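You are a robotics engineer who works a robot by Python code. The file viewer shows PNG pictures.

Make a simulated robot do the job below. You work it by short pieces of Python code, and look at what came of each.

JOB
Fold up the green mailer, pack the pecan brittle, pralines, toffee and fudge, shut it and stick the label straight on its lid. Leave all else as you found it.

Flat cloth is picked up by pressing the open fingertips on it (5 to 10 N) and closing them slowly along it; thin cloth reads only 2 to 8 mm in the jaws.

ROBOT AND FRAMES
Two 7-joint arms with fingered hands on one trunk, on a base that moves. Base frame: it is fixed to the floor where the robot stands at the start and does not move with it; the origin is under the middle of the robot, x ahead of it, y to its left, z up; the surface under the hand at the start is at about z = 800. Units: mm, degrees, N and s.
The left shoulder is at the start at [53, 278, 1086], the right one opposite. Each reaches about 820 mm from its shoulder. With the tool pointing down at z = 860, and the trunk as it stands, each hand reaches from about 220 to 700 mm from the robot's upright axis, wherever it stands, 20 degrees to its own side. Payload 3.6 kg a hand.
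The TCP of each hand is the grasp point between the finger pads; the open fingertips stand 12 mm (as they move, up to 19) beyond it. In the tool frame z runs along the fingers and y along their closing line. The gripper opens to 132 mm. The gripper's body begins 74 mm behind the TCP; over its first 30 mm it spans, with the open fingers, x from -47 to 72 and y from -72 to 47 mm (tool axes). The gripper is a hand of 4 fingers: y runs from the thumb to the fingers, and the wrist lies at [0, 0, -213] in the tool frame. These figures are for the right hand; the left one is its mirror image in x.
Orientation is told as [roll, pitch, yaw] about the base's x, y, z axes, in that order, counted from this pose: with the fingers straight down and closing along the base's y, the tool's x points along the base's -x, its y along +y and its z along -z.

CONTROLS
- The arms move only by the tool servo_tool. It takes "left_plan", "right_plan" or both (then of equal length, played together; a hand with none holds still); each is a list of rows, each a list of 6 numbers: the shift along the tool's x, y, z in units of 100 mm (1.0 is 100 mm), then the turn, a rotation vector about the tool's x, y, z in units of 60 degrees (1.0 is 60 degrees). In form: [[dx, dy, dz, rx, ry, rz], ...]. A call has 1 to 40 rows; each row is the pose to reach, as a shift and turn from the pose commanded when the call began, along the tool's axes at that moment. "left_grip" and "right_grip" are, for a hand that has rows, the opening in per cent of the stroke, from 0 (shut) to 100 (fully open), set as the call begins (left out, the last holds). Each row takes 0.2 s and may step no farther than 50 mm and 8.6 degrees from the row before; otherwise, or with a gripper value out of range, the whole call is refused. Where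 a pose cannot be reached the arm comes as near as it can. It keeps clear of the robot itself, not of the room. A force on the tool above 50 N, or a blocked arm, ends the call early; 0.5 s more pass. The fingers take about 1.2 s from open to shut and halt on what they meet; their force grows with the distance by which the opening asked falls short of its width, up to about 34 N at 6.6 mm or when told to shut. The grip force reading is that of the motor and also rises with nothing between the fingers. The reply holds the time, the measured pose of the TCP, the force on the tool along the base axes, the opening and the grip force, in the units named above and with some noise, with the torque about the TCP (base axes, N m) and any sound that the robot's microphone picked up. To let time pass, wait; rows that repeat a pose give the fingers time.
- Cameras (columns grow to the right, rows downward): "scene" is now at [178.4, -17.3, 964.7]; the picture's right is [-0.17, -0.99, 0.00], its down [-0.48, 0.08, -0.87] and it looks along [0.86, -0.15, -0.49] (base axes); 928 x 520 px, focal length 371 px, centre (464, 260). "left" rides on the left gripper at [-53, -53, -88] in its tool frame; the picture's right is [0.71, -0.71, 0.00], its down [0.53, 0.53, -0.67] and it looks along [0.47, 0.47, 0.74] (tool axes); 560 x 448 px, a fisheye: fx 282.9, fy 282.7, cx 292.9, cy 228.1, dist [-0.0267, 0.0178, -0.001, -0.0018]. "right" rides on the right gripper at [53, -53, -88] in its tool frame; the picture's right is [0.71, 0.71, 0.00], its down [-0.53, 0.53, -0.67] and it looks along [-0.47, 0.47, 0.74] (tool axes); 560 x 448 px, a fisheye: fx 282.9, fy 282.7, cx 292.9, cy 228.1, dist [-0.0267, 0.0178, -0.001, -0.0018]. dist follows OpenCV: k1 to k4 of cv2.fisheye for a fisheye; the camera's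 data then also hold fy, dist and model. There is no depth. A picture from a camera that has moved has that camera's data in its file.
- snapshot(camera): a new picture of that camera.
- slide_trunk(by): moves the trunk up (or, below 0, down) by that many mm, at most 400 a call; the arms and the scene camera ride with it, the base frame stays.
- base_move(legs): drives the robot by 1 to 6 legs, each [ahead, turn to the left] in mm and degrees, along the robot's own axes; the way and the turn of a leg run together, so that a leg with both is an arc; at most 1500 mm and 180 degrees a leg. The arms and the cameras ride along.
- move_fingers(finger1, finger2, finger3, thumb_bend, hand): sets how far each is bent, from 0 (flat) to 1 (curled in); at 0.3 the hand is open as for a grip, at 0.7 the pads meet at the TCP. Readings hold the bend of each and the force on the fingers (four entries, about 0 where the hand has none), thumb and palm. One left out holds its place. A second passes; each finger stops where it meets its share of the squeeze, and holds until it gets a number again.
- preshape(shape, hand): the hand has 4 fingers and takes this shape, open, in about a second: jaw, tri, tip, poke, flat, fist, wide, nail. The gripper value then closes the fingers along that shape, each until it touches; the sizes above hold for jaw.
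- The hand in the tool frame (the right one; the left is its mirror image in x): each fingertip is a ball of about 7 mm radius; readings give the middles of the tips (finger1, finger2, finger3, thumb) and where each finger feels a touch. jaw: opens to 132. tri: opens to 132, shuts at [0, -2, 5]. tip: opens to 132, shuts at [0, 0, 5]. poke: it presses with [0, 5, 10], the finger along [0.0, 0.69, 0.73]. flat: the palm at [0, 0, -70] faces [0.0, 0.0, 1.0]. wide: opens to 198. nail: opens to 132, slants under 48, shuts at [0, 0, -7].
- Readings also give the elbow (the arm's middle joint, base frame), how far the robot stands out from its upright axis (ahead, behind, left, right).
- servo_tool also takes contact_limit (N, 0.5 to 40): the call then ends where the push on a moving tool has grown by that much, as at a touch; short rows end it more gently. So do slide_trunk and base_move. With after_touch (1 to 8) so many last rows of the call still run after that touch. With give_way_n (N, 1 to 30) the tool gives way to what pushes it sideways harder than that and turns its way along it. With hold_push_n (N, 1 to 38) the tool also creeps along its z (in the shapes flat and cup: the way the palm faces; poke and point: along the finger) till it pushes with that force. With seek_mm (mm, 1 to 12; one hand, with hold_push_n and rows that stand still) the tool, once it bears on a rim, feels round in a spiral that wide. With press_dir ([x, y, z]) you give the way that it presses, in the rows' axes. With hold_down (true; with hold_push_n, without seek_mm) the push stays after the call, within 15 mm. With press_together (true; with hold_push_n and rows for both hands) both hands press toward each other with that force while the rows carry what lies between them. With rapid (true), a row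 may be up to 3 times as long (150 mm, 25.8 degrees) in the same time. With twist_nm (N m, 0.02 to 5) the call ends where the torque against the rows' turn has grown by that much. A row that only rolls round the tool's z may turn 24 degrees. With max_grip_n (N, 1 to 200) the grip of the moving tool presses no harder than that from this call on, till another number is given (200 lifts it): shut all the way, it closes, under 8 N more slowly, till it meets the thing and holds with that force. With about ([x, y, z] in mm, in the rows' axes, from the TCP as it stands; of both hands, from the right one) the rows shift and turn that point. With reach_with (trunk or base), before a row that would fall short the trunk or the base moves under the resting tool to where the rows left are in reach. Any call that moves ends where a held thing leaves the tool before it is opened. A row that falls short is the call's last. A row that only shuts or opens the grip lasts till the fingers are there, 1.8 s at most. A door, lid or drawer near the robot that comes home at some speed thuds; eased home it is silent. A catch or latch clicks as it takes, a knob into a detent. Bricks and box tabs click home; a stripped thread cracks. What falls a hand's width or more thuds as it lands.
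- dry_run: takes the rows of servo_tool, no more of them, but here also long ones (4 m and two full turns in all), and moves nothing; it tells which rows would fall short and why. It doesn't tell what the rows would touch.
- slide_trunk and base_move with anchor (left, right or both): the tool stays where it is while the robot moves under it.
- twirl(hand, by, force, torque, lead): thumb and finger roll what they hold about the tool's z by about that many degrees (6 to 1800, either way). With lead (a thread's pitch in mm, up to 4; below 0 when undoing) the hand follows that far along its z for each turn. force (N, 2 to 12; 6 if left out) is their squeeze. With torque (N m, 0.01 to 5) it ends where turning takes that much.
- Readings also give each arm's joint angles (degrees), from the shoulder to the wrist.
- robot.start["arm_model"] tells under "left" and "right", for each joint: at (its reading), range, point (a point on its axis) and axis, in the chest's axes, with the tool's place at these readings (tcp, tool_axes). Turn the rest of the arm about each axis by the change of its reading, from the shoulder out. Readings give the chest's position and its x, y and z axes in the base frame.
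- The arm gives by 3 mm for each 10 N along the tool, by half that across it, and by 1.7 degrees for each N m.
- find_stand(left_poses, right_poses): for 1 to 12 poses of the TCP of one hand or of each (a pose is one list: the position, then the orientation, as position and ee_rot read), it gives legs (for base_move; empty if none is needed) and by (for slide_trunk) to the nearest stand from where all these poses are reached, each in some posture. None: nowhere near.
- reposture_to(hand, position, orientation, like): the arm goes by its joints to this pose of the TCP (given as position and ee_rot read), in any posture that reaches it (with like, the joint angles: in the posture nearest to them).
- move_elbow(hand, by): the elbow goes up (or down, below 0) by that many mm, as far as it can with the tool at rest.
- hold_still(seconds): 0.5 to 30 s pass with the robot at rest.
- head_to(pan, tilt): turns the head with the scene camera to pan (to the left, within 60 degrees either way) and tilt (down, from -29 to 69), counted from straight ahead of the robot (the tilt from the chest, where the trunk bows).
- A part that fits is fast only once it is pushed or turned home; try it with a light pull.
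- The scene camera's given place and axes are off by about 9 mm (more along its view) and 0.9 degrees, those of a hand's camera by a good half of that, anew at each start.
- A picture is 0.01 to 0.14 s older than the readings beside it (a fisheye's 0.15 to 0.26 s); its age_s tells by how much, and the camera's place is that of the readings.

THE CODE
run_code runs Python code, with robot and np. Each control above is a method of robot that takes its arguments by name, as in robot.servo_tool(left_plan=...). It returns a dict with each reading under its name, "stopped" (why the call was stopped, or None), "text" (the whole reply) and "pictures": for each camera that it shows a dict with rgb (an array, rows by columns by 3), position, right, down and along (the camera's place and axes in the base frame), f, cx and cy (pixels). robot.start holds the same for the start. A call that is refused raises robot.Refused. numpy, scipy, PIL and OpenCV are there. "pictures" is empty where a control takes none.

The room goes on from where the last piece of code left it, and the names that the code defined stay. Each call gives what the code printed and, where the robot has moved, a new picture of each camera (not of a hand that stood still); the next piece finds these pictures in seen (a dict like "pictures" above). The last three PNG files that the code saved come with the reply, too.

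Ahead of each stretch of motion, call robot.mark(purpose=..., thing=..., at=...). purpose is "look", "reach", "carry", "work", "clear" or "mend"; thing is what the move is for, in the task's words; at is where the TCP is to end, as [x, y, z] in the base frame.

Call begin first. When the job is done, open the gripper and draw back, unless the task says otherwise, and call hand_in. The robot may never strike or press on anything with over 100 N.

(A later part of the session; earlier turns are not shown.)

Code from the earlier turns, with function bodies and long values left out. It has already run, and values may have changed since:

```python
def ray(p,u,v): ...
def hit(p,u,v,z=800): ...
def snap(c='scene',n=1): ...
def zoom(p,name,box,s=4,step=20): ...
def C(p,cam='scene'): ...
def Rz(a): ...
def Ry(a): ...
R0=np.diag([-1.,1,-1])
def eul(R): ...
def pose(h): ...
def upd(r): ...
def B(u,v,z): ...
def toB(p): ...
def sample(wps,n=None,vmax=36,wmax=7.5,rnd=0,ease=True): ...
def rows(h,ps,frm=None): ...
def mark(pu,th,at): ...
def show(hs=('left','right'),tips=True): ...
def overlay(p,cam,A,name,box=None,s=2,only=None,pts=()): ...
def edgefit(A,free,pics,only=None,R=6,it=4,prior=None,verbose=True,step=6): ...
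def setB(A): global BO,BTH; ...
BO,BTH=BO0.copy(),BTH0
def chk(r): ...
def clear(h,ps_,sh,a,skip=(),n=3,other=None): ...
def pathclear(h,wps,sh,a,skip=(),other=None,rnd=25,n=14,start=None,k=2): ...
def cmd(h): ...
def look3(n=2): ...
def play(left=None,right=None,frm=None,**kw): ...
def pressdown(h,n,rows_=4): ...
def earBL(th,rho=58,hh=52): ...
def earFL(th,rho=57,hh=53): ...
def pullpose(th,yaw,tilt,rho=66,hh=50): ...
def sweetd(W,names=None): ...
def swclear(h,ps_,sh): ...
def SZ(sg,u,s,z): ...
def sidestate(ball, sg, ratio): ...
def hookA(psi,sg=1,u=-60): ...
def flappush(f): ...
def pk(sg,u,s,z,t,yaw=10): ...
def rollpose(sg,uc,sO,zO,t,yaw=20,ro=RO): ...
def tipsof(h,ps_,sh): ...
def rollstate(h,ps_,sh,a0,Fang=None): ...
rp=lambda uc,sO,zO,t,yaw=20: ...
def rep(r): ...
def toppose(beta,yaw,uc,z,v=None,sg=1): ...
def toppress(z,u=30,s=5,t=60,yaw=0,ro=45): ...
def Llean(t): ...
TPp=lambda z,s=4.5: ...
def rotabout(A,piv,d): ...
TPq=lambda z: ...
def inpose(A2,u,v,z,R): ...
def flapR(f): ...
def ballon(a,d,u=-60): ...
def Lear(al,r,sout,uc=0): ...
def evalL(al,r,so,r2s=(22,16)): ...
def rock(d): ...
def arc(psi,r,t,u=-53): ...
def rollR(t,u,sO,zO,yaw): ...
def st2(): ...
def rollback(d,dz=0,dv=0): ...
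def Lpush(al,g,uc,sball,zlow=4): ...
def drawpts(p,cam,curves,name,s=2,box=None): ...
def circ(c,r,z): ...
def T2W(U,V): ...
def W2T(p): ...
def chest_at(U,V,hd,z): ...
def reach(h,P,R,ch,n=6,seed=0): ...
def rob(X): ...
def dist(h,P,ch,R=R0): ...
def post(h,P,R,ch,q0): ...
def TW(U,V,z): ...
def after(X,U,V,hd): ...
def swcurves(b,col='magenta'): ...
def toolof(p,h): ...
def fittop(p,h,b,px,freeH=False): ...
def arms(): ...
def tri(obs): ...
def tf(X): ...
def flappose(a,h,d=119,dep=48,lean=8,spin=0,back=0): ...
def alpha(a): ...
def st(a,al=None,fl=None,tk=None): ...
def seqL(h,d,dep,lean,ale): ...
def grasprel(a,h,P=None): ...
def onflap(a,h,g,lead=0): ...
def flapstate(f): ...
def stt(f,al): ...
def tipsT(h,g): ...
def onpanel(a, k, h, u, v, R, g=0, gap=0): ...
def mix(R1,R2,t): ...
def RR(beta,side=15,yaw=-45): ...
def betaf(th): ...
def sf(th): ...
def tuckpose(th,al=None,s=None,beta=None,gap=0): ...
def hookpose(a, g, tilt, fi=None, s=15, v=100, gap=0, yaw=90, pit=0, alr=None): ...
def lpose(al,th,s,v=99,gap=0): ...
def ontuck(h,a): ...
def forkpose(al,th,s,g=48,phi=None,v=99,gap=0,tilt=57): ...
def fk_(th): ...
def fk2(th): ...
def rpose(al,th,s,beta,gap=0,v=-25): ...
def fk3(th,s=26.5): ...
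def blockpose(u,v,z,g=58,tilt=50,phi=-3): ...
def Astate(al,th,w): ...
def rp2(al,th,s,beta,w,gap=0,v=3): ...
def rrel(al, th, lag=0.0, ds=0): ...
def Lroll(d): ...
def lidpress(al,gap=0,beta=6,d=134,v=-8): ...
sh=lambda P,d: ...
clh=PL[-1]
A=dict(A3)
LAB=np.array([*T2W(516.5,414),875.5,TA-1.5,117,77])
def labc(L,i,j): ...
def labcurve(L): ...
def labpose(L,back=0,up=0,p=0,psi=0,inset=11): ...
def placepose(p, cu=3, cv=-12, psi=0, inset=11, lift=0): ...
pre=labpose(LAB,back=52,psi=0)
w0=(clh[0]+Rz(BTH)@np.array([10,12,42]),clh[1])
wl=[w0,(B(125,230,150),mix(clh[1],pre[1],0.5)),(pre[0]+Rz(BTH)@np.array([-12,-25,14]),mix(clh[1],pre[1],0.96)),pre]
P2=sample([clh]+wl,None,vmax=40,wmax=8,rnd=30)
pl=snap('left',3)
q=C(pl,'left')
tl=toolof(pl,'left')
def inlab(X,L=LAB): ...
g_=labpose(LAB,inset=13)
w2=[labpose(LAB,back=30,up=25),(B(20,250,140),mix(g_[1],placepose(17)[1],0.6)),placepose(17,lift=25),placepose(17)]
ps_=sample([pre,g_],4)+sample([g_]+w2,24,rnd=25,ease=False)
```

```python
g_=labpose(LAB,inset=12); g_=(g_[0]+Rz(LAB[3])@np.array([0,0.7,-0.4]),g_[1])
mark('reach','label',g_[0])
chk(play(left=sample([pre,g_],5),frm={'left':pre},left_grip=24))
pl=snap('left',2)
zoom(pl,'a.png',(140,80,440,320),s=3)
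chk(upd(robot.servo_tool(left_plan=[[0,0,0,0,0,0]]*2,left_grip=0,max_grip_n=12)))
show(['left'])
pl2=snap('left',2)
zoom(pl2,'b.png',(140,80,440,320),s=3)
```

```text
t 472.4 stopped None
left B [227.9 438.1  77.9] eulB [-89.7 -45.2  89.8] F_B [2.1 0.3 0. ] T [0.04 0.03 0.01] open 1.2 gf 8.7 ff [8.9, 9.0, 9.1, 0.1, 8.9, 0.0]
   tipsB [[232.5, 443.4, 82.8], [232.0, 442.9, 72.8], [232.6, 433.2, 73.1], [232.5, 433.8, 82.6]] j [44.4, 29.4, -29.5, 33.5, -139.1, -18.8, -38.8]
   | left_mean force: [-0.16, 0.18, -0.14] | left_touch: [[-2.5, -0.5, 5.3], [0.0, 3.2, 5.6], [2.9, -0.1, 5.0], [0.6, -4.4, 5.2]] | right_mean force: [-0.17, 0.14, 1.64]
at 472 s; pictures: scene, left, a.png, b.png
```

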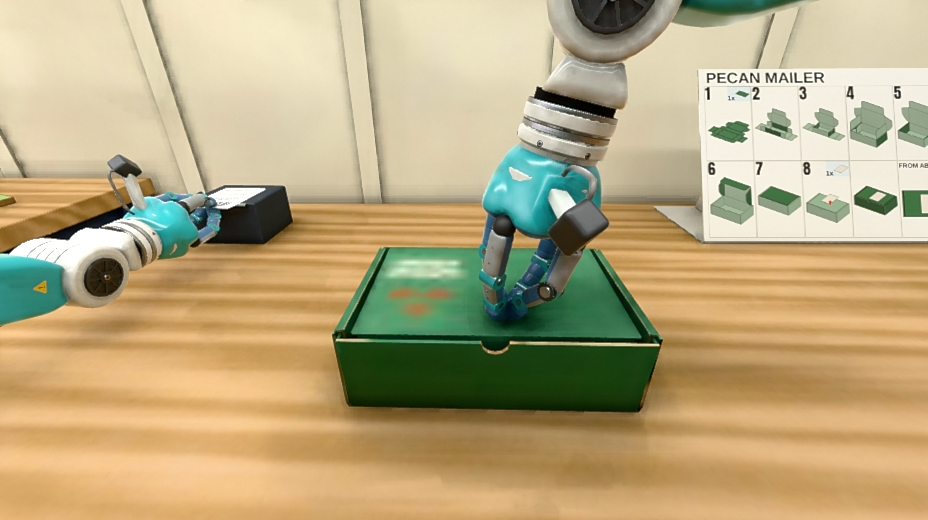

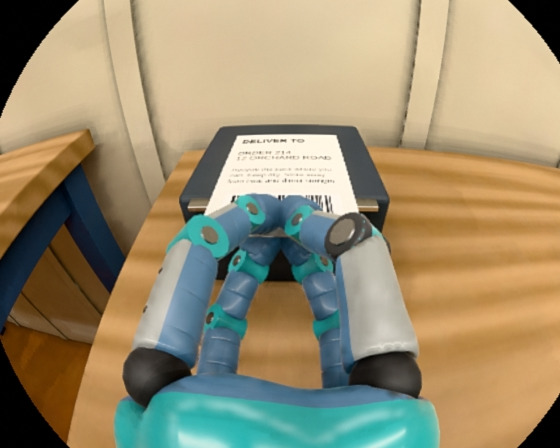

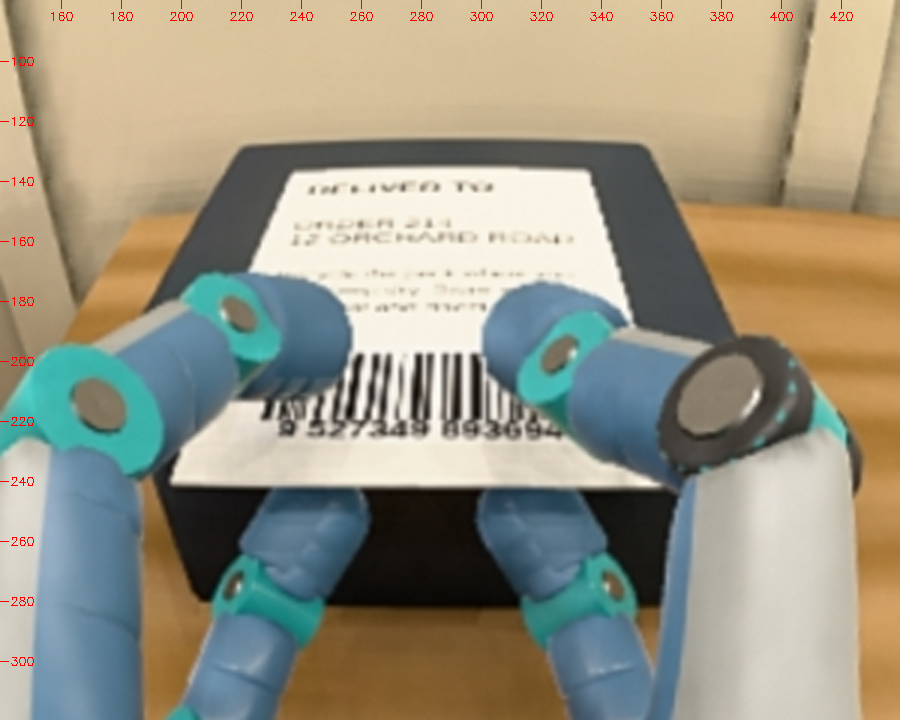

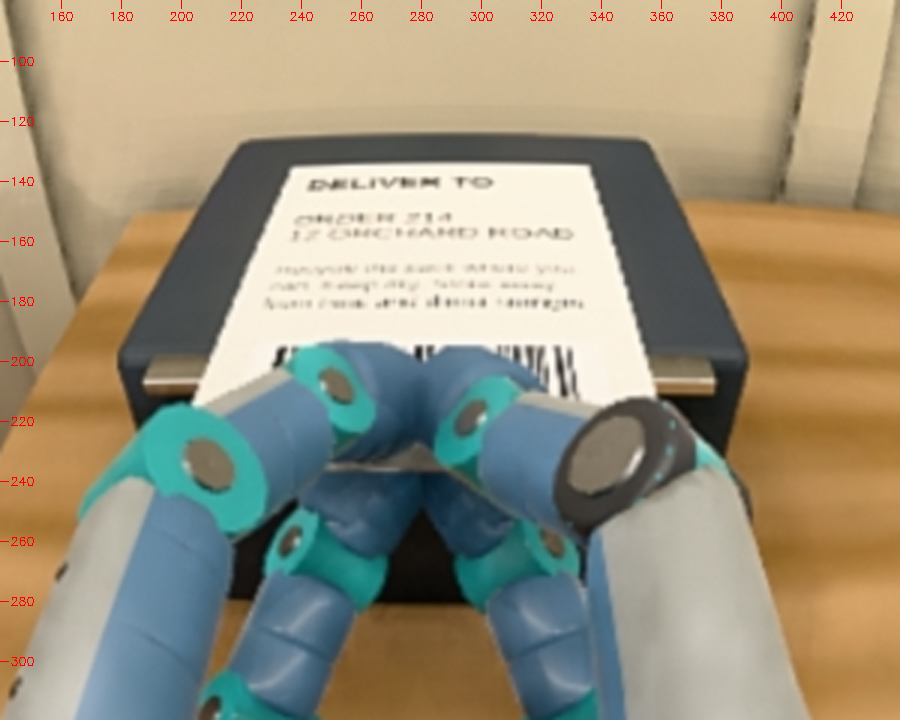

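```python
def labtool(p,px):
    # a pixel of the left picture, on the plane midway between the finger pairs -> (along tool, left, ) in mm
    q=C(p,'left'); tp,tR=toolof(p,'left'); n=tR@np.array([-1,-1,0])/np.sqrt(2); d=ray(q,*px); o=np.array(q['position'])
    X=o+d*((tp-o)@n)/(d@n); l=np.cross(n,tR[:,2]); return np.array([(X-tp)@tR[:,2],(X-tp)@l]).round(1)
print([labtool(pl2,p) for p in[(280,237),(236.5,135),(336,135),(205,214),(358,211)]])
ex=Rz(LAB[3])@np.array([1.,0,0])
P2=[(g_[0]-b_*ex+[0,0,z_],g_[1]) for b_,z_ in((1,2),(4,6),(9,11),(15,16),(22,21))]
mark('carry','label',placepose(17)[0])
r=play(left=P2,frm={'left':g_},contact_limit=6)
show(['left'])
pl=snap('left',3); ps=snap('scene',3)
zoom(pl,'a.png',(140,60,440,320),s=3); zoom(ps,'b.png',(120,140,320,280),s=5)
```

```text
[array([-1.9, -1. ]), array([111.3,  36.3]), array([110.3, -39.7]), array([14.2, 36.2]), array([ 16.2, -38.2])]
t 474.7 stopped None
left B [206.6 438.8  97.1] eulB [-89.7 -45.2  89.9] F_B [-0.2 -0.6 -0.4] T [-0.01 -0.    0.01] open 2.1 gf 8.6 ff [9.5, 8.7, 9.3, 0.0, 9.2, 0.0]
   tipsB [[211.3, 444.1, 102.0], [210.7, 443.7, 92.0], [211.3, 434.0, 92.3], [211.3, 434.5, 101.8]] j [35.4, 30.2, -16.8, 52.0, -137.4, -7.8, -50.5]
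   | left_touch: [[-3.6, 0.4, 4.7], [-0.1, 3.5, 5.1], [3.1, -1.3, 4.7], [0.3, -3.5, 5.3]]
at 475 s; pictures: scene, left, a.png, b.png
```

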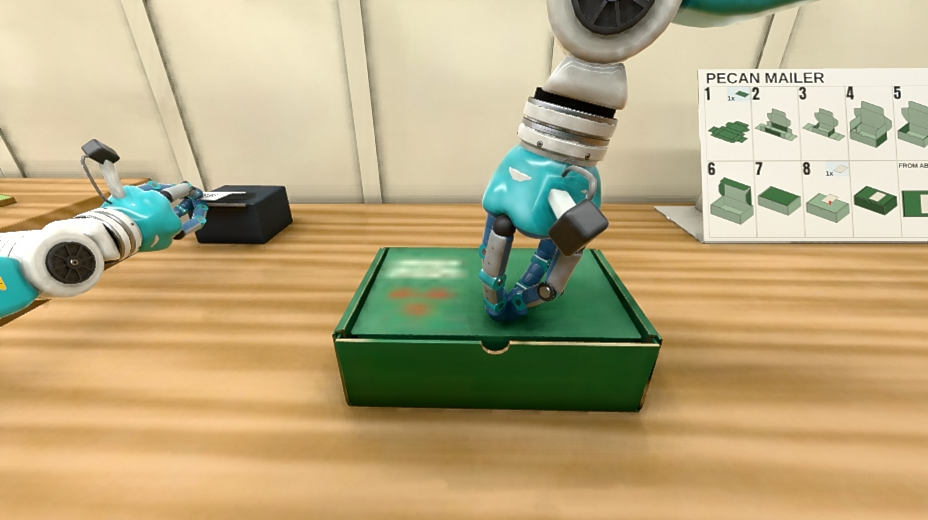

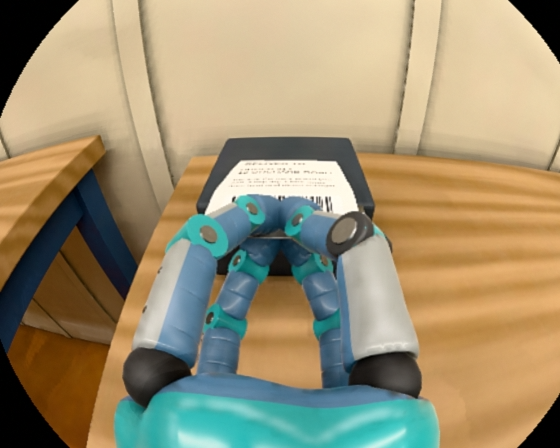

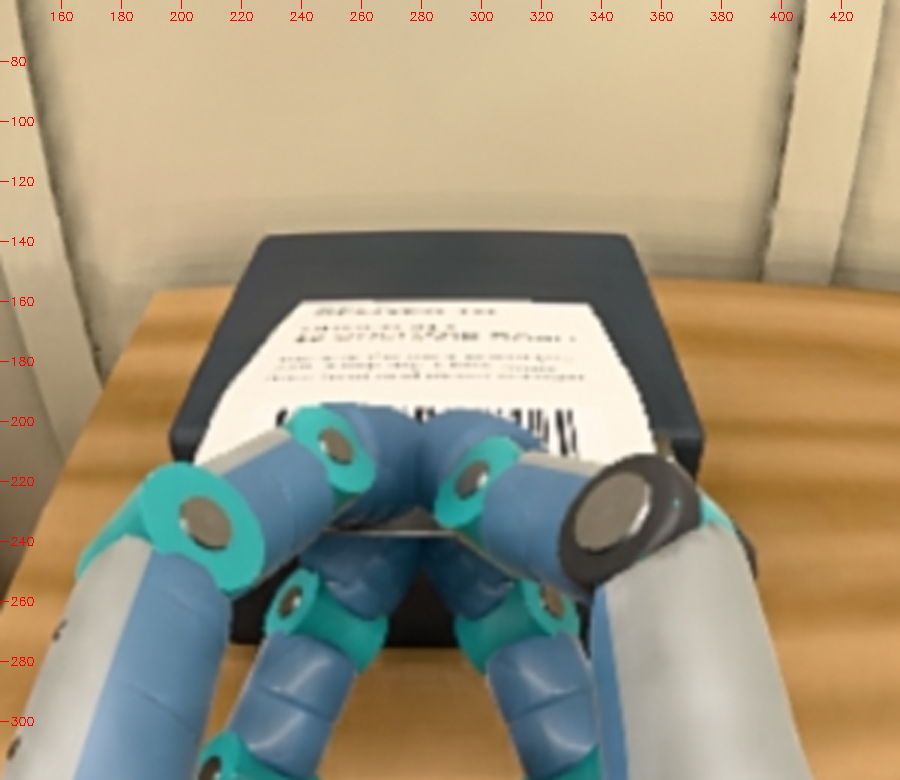

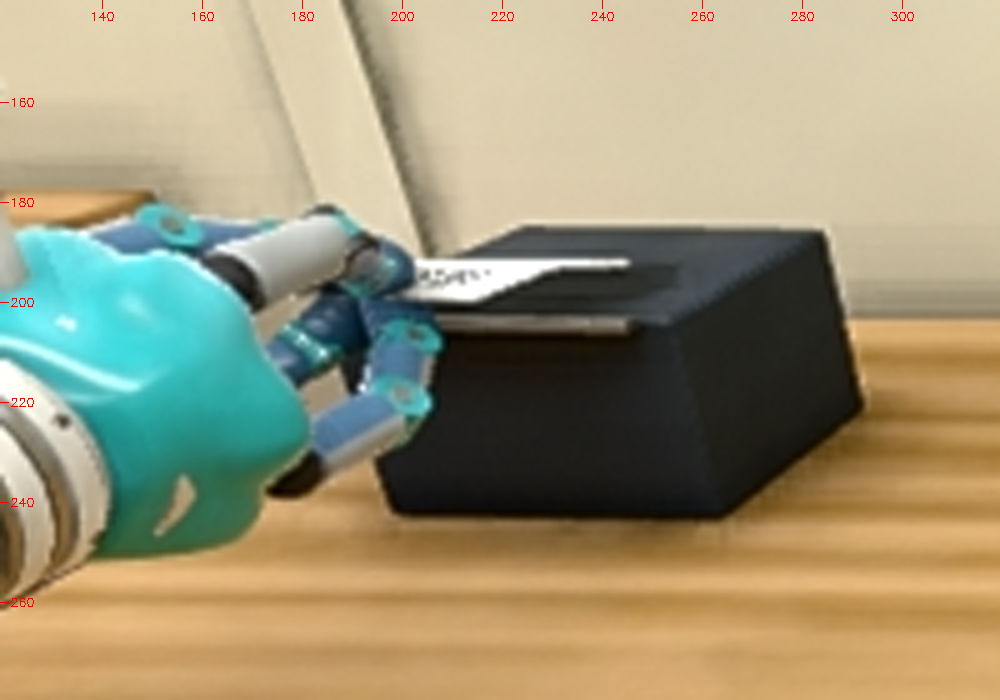

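```python
cl=P2[-1]; cr=cmd('right')
mid=(B(45,290,165),mix(g_[1],placepose(8)[1],0.6))
wl=[(cl[0]-25*ex+[0,0,40],cl[1]),mid]
RS=(B(25,-115,135),RR(4,13))
wr=[(cr[0]+[0,0,30],cr[1]),RS]
PL=sample([cl]+wl,11,rnd=25); PR=sample([cr]+wr,9,rnd=20)
print(robot.dry_run(left_plan=rows('left',PL,cl))['text'][:60])
mark('carry','label',placepose(17)[0])
play(left=PL,right=PR,frm={'left':cl,'right':cr})
show()
V=look3(3)
A3=edgefit(st(A,1),['x','y','th','lid','Bk','F'],V,R=5,it=5,prior=dict(x=3,y=3,th=2,lid=3,tuck=4,Bk=2,F=2))
print(alpha(A3))
zoom(V[0][0],'a.png',(60,80,340,320),s=4); zoom(V[0][0],'b.png',(320,230,680,420),s=3.5); zoom(V[2][0],'c.png',(140,100,440,340),s=3)
```

```text
every row is in reach
left fingertips at the last pose, as n
t 478.4 stopped None
left B [ 44.5 289.5 165.9] eulB [-83.5 -44.8  85.5] F_B [ 0.5 -1.  -0.3] T [ 0.02 -0.01  0.  ] open 3.0 gf 8.0 ff [10.7, 8.5, 8.4, 0.0, 0.1, 0.0]
   tipsB [[48.9, 293.6, 169.3], [48.2, 294.3, 160.5], [48.9, 284.7, 160.8], [49.4, 285.2, 170.7]] j [30.3, 53.5, -50.9, 117.0, -30.1, -57.5, -136.6]
right B [  24.  -114.5  133.6] eulB [ 12.3   6.4 -43.7] F_B [-0.3  0.1 -0.7] T [-0.03 -0.04  0.03] open 0.0 gf 20.5 ff [0.0, 0.1, 0.0, 0.1, 0.1, 0.1]
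   tipsB [[20.0, -109.1, 127.8], [27.1, -110.2, 130.1], [28.8, -117.6, 128.0], [21.0, -116.0, 127.6]] j [84.3, 47.6, -82.6, 88.1, 96.9, -65.8, 12.3]
   | left_touch: [[-3.1, 0.2, 4.3], [-1.4, 3.9, 5.7], [3.0, -0.6, 5.6], -]
{'x': 435.6, 'y': -66.1, 'th': -13.4, 'lid': 90.5, 'Bk': 86.9, 'F': 83.7} n {'Bk': 113, 'F': 81, 'IL': 26, 'IR': 2, 'SL': 101, 'SR': 71, 'TL': 48, 'TR': 28, 'base': 95, 'dL': 16, 'dR': 2, 'eBL': 18, 'eBR': 6, 'eFL': 14, 'eFR': 13, 'lid': 104, 'tuck': 0} med 0.4
2.6172627831452075
at 478 s; pictures: scene, right, left, a.png, b.png, c.png
```

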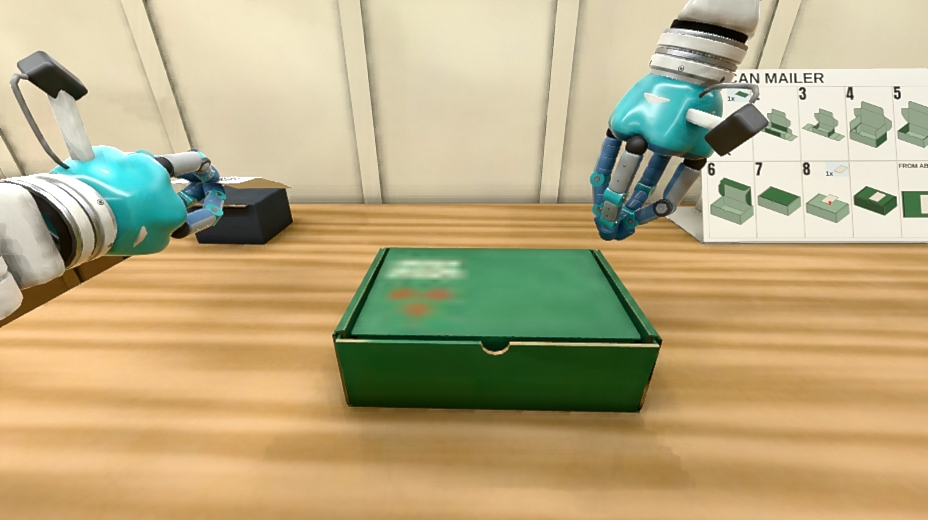

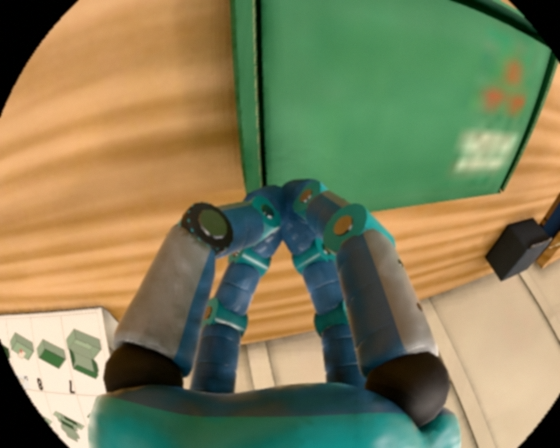

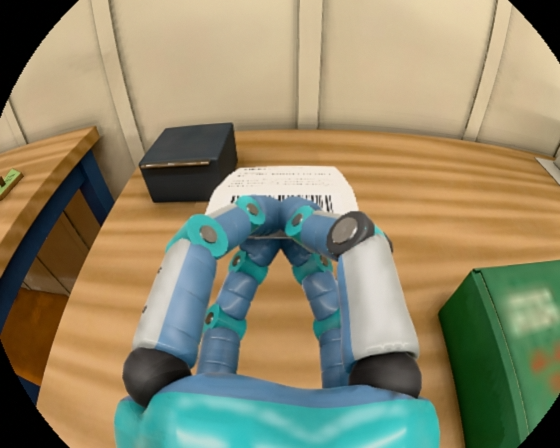

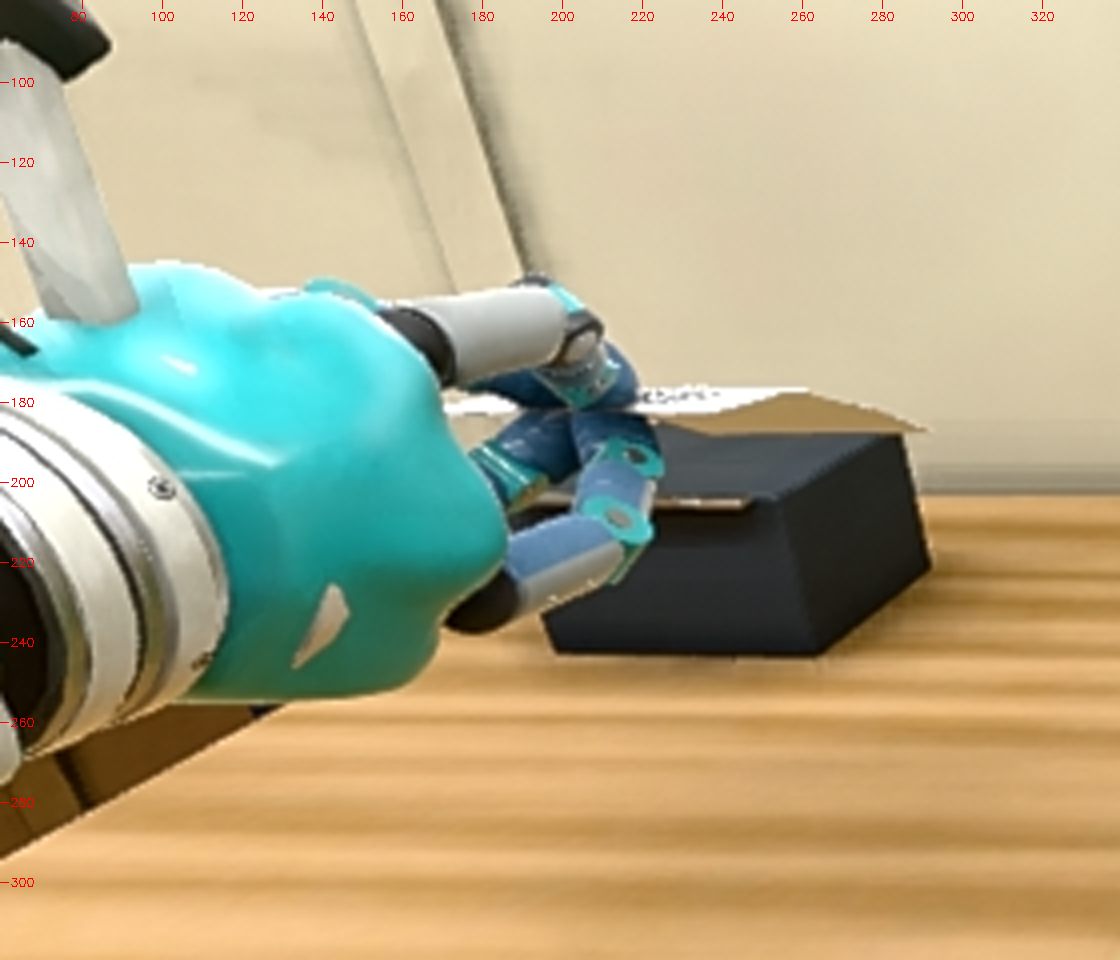

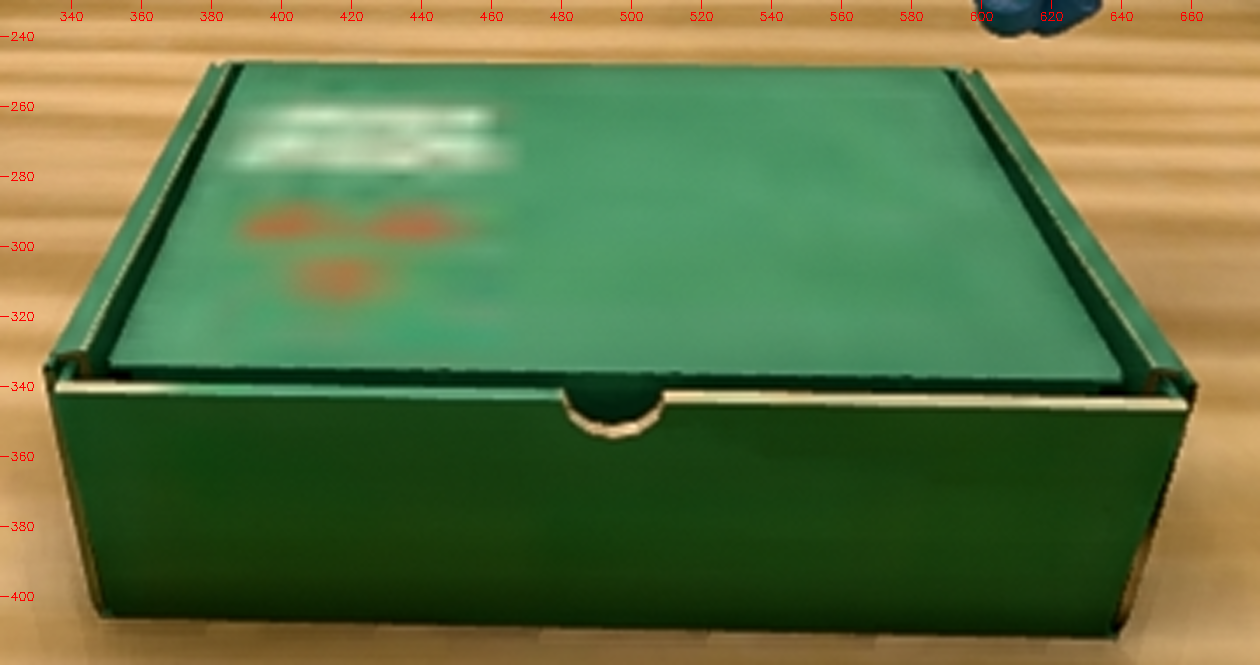

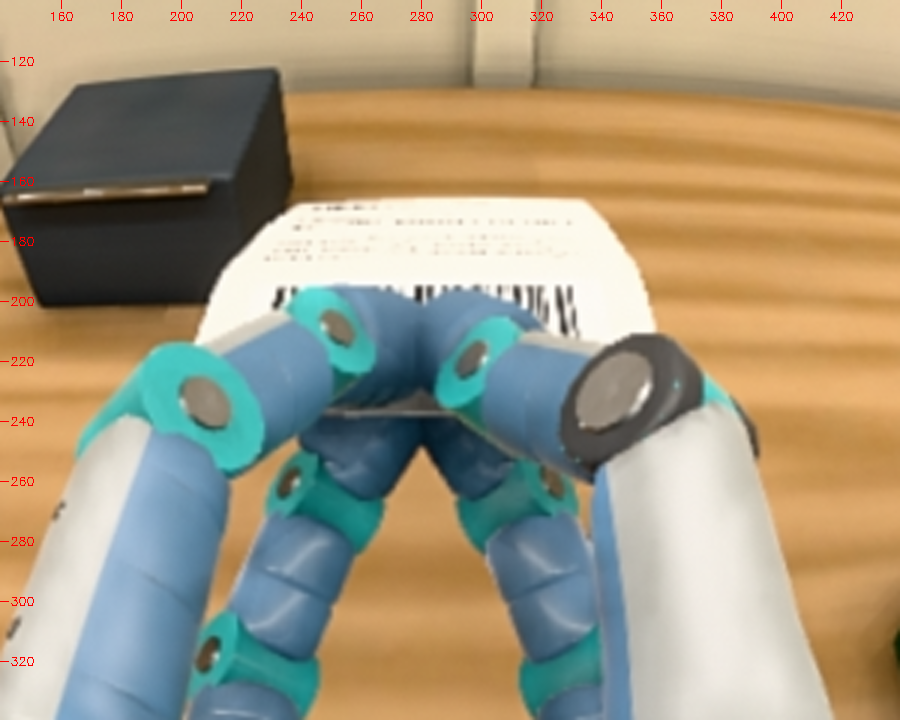

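```python
ps=V[0][0]; pl=V[2][0]
tp,tR=toolof(pl,'left'); n_=tR@np.array([-1,-1,0])/np.sqrt(2); l_=np.cross(n_,tR[:,2])
def intool(X): return np.array([(X-tp)@tR[:,2],(X-tp)@l_,(X-tp)@n_]).round(1)
zoom(pl,'a.png',(190,155,370,245),s=6); zoom(ps,'b.png',(200,165,300,200),s=10,step=10)
for nm,a_,b_ in[('h1R',(261,177),(353,190)),('h2R',(276.5,181),(344,174.5)),('farR',(292,187),(335,166.5))]:
    X,e=tri([(ps,'scene',a_),(pl,'left',b_)]); print(nm,intool(X),e)
qL=C(pl,'left')
# far corners: symmetric width 76
for px in[(239,167),(335,166.5)]:
    d=ray(qL,*px); print([intool(np.array(qL['position'])+d*t).tolist() for t in(200,210,220)])
Ag=dict(A); Ag['lid']=180-Ag['Bk']
A4=edgefit(Ag,['x','y','th','Bk','F'],V,R=4,it=4,only=['F','SL','SR','base','TL','TR','Bk'],prior=dict(x=3,y=3,th=2,Bk=2,F=2))
A4['lid']=180-A4['Bk']
overlay(ps,'scene',A4,'c.png',box=(320,230,680,420),s=3.5,only=['lid','F','SL','SR'])
```

```text
h1R [ 36.9 -39.5  -1.7] 0.1
h2R [ 67.6 -39.9 -10.5] 0.9
farR [102.9 -39.6 -24.3] 0.9
[[82.1, 30.8, -12.5], [90.7, 32.7, -17.2], [99.3, 34.5, -22.0]]
[[83.2, -36.3, -12.9], [91.8, -37.8, -17.7], [100.5, -39.3, -22.5]]
{'x': 435.6, 'y': -66.1, 'th': -13.4, 'Bk': 86.9, 'F': 83.7} n {'Bk': 113, 'F': 81, 'SL': 101, 'SR': 71, 'TL': 48, 'TR': 28, 'base': 95} med 0.36
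at 478 s; pictures: a.png, b.png, c.png
```

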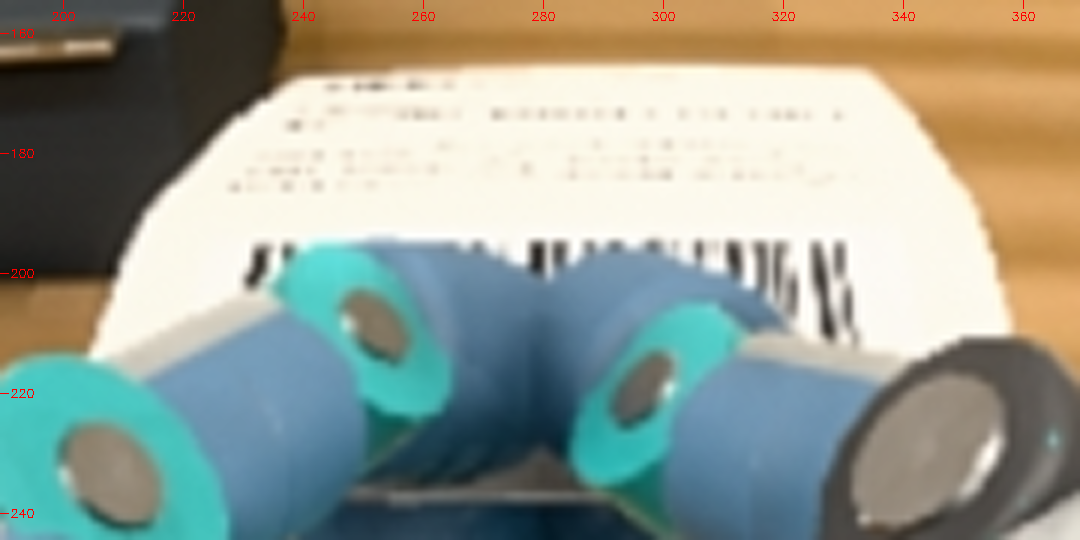

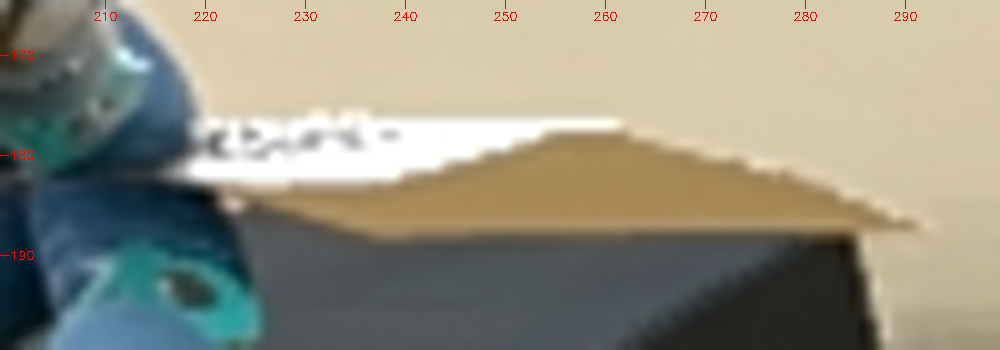

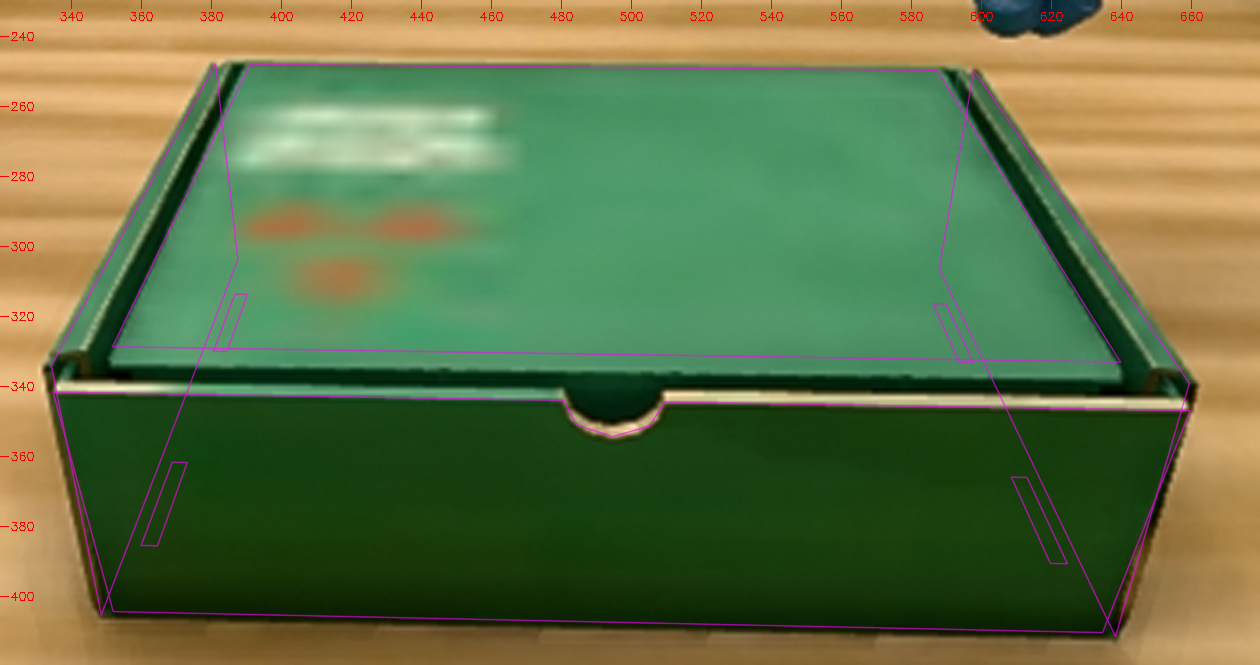

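```python
A=dict(A4); A['Bk']=88.3; A['lid']=180-88.3+0.6; setB(A)
CV=-12; UF=61.5; ZL=78.0
def laypose(p,u,z,v=None,yaw=0.3):
    return (B(u,CV+2.0 if v is None else v,z),Rz(BTH+yaw)@Ry(p)@Ry(-90)@Rz(45)@R0)
hov=laypose(8,UF-101.5,ZL+39+12)
fin=laypose(22,UF-109.7,ZL+23.9)
print(clear('left',laypose(8,UF-101.5,ZL+39),0,A,n=2),clear('left',fin,0,A,n=2),clear('left',(fin[0]+[0,0,5],fin[1]),14,A,n=2))
wl=[(B(-20,110,160),hov[1]),(hov[0]+[0,0,10],hov[1]),hov]
PL=sample([mid]+wl,12,rnd=40)
print(robot.dry_run(left_plan=rows('left',PL+sample([hov,fin],3)+[(fin[0]+Rz(BTH)@np.array([-30,0,12]),fin[1])],mid))['text'][:200])
pathclear('left',wl,0,A,n=5,start=mid,other=('right',RS,1))
```

```text
[(12.1, 'F', 'f1l0'), (12.3, 'lid', 'f2l1')] [(5.0, 'F', 'f1l1'), (5.8, 'lid', 'f2l1')] [(4.8, 'F', 'f2l1'), (4.8, 'lid', 'f2l1')]
every row is in reach
left fingertips at the last pose, as now bent (base frame): [[363.0, -56.0, 916.0], [361.0, -54.0, 907.0], [358.0, -64.0, 907.0], [361.0, -65.0, 917.0]]
  0 [ 23. 229. 163.] [(91.4, 'SL', 'f2l0'), (91.4, 'TL', 'f2l0')]
  1 [  1. 169. 162.] [(55.9, 'SL', 'f2l1'), (55.9, 'TL', 'f2l1')]
  2 [-19. 108. 159.] [(51.1, 'F', 'palm'), (51.6, 'SL', 'f1l1')]
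  3 [-31.  46. 149.] [(43.8, 'lid', 'f2l1'), (44.3, 'tuck', 'f2l0')]
  4 [-40. -10. 129.] [(23.9, 'F', 'f1l0'), (24.2, 'lid', 'f2l1')]
at 478 s; pictures: scene
```

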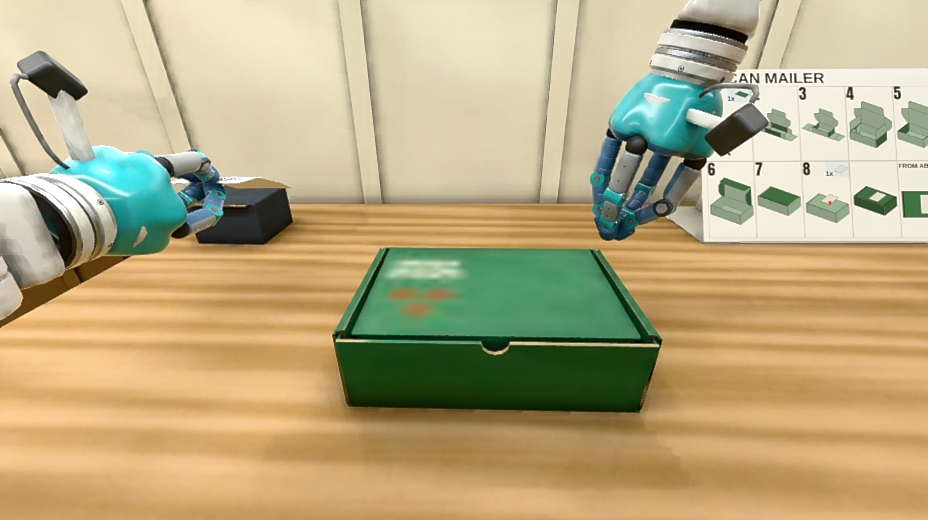

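```python
hov=laypose(8,UF-101.5,ZL+39+15)
wl=[(B(-20,110,165),hov[1]),(hov[0]+[0,0,12],hov[1]),hov]
PL=sample([mid]+wl,13,rnd=40)
mark('carry','label',fin[0])
play(left=PL,frm={'left':mid})
show()
V=look3(3)
def rectc(u0,u1,v0,v1,z,col): 
    c=[B(u0,v0,z),B(u1,v0,z),B(u1,v1,z),B(u0,v1,z),B(u0,v0,z)]
    return [(np.concatenate([np.linspace(a,b,14) for a,b in zip(c[:-1],c[1:])]),col)]
cv_=rectc(UF-114,UF,CV-38,CV+38,ZL,'red')+rectc(-74,83,-116,116,ZL,'magenta')
drawpts(V[2][0],'left',cv_,'a.png',s=3,box=(70,80,500,330)); drawpts(V[1][0],'right',cv_,'b.png',s=3,box=(200,0,560,260))
```

```text
t 481.5 stopped None
left B [-40.4 -10.9 130.5] eulB [-78.4 -44.7  82.2] F_B [-0.1 -0.8  0.1] T [-0.   -0.03  0.02] open 2.4 gf 8.5 ff [11.5, 8.6, 7.7, 0.0, 0.0, 0.0]
   tipsB [[-35.8, -6.9, 133.6], [-37.1, -6.1, 124.9], [-36.4, -15.8, 125.1], [-35.3, -15.2, 135.0]] j [39.2, 4.6, -70.6, 99.5, -43.9, -88.6, -147.6]
right B [  23.1 -114.8  133.6] eulB [ 12.3   6.4 -43.8] F_B [0.2 0.9 0.2] T [-0.01  0.01 -0.02] open 0.0 gf 19.9 ff [0.0, 0.0, 0.0, 0.0, 0.0, 0.0]
   tipsB [[19.1, -109.4, 127.8], [26.2, -110.5, 130.1], [27.9, -117.9, 128.0], [20.1, -116.3, 127.6]] j [84.3, 47.6, -82.6, 88.1, 96.9, -65.8, 12.3]
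   | left_touch: [[-2.8, -0.2, 4.3], [-0.5, 4.1, 5.5], [4.4, 0.9, 4.8], -]
at 481 s; pictures: scene, left, a.png, b.png
```

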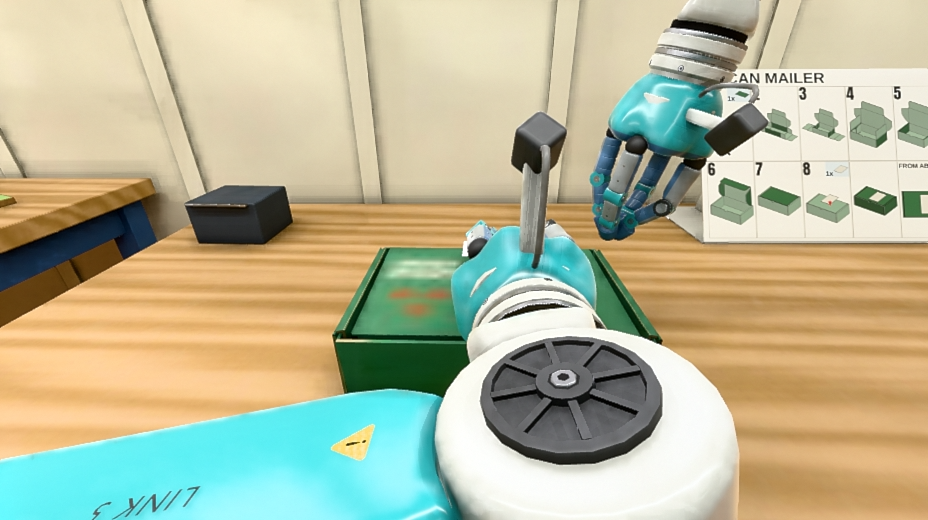

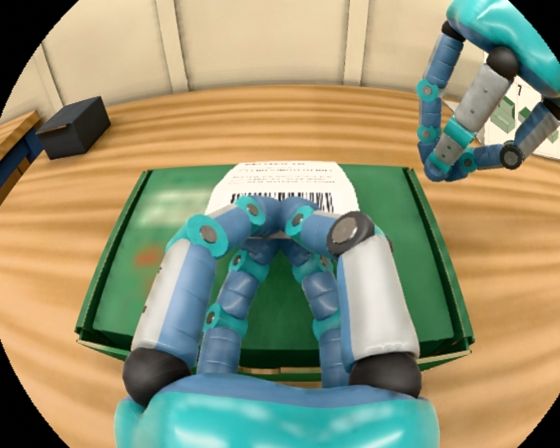

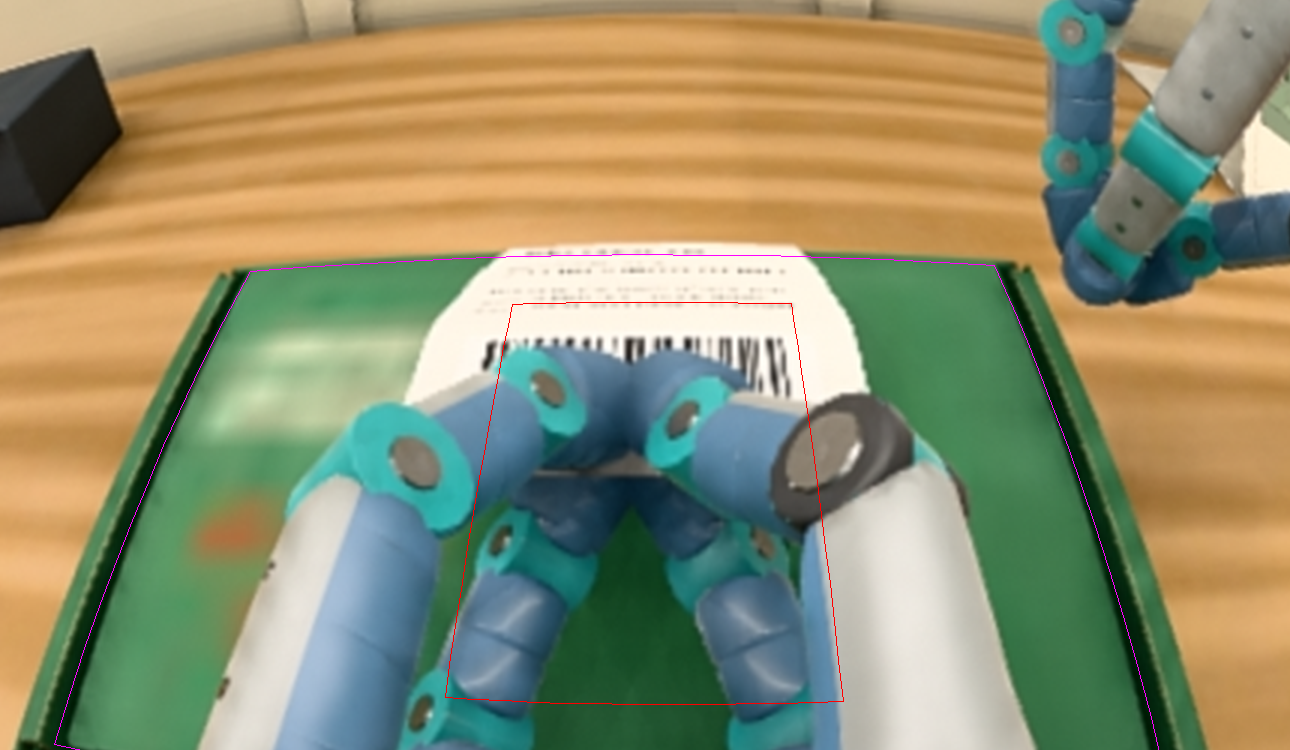

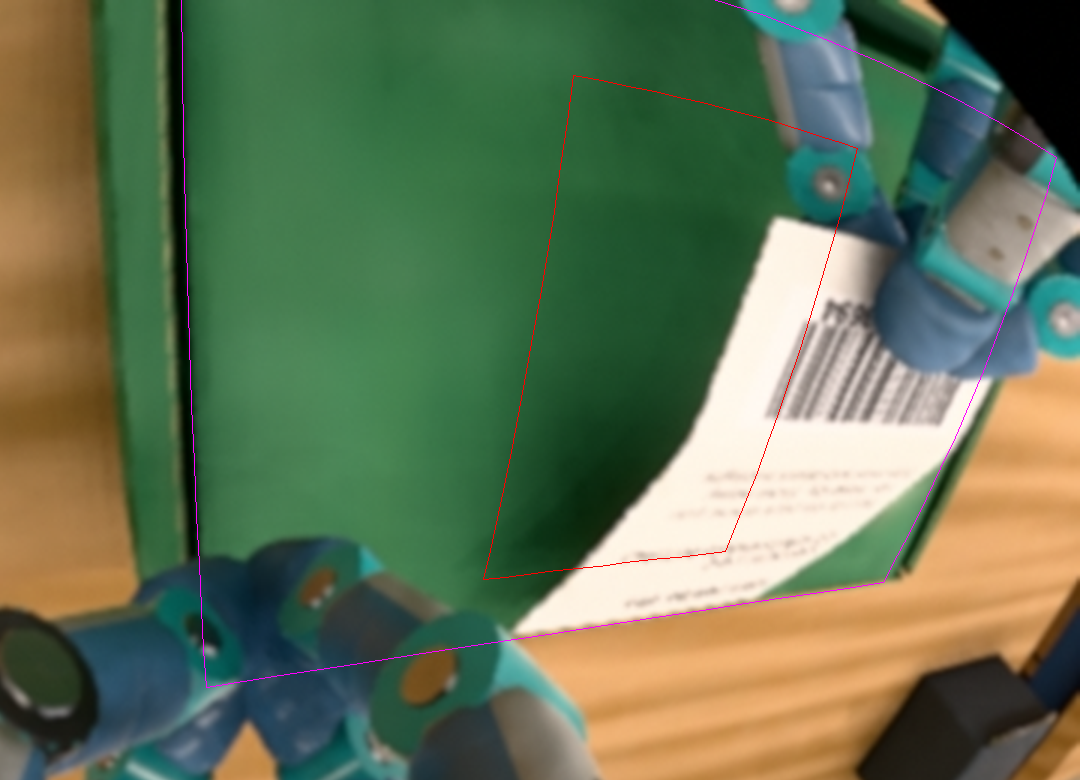

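```python
pr,pl=V[1][0],V[2][0]
XR,e=tri([(pr,'right',(371,212.3)),(pl,'left',(335.7,161.5))]); print('farR',toB(XR).round(1),e)
XL,e=tri([(pr,'right',(453,199.5)),(pl,'left',(239.3,162.7))]); print('farL',toB(XL).round(1),e)
qL=C(pl,'left')
a_=toB(hit(qL,335.7,161.5,XR[2])); b_=toB(hit(qL,239.3,162.7,XR[2])); print(a_.round(1),b_.round(1),np.degrees(np.arctan2(a_[0]-b_[0],b_[1]-a_[1])).round(1))
AL=edgefit(A,['x','y','th'],[V[2]],R=4,it=4,only=['F','SL','SR','base','TL','TR','Bk'],prior=dict(x=3,y=3,th=2))
tl=toolof(pl,'left'); print('tool',toB(tl[0]).round(1),np.degrees(np.arctan2(*(Rz(-AL['th'])@tl[1][:,2])[[1,0]])).round(2))
zoom(pl,'a.png',(130,150,430,230),s=4)
print(robot.dry_run(left_plan=rows('left',sample([hov,laypose(8,UF-103,ZL+36),fin],6)+[(fin[0]+Rz(BTH)@np.array([-25,0,12]),fin[1]),(fin[0]+Rz(BTH)@np.array([-30,120,60]),fin[1])],hov))['text'][:200])
```

```text
farR [ 63.6 -50.1  96.1] 0.6
farL [62.8 25.2 96.1] 0.1
[ 64.3 -50.1  96.1] [63.  25.3 96.1] 1.0
{'x': 437.7, 'y': -66.7, 'th': -13.5} n {'Bk': 24, 'F': 22, 'SL': 49, 'SR': 39, 'TL': 24, 'TR': 25, 'base': 5} med 0.27
tool [-37.3 -10.3 131.7] 0.41
every row is in reach
left fingertips at the last pose, as now bent (base frame): [[390.0, 61.0, 965.0], [388.0, 62.0, 956.0], [386.0, 53.0, 956.0], [388.0, 52.0, 965.0]]
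at 481 s; pictures: scene, a.png
```

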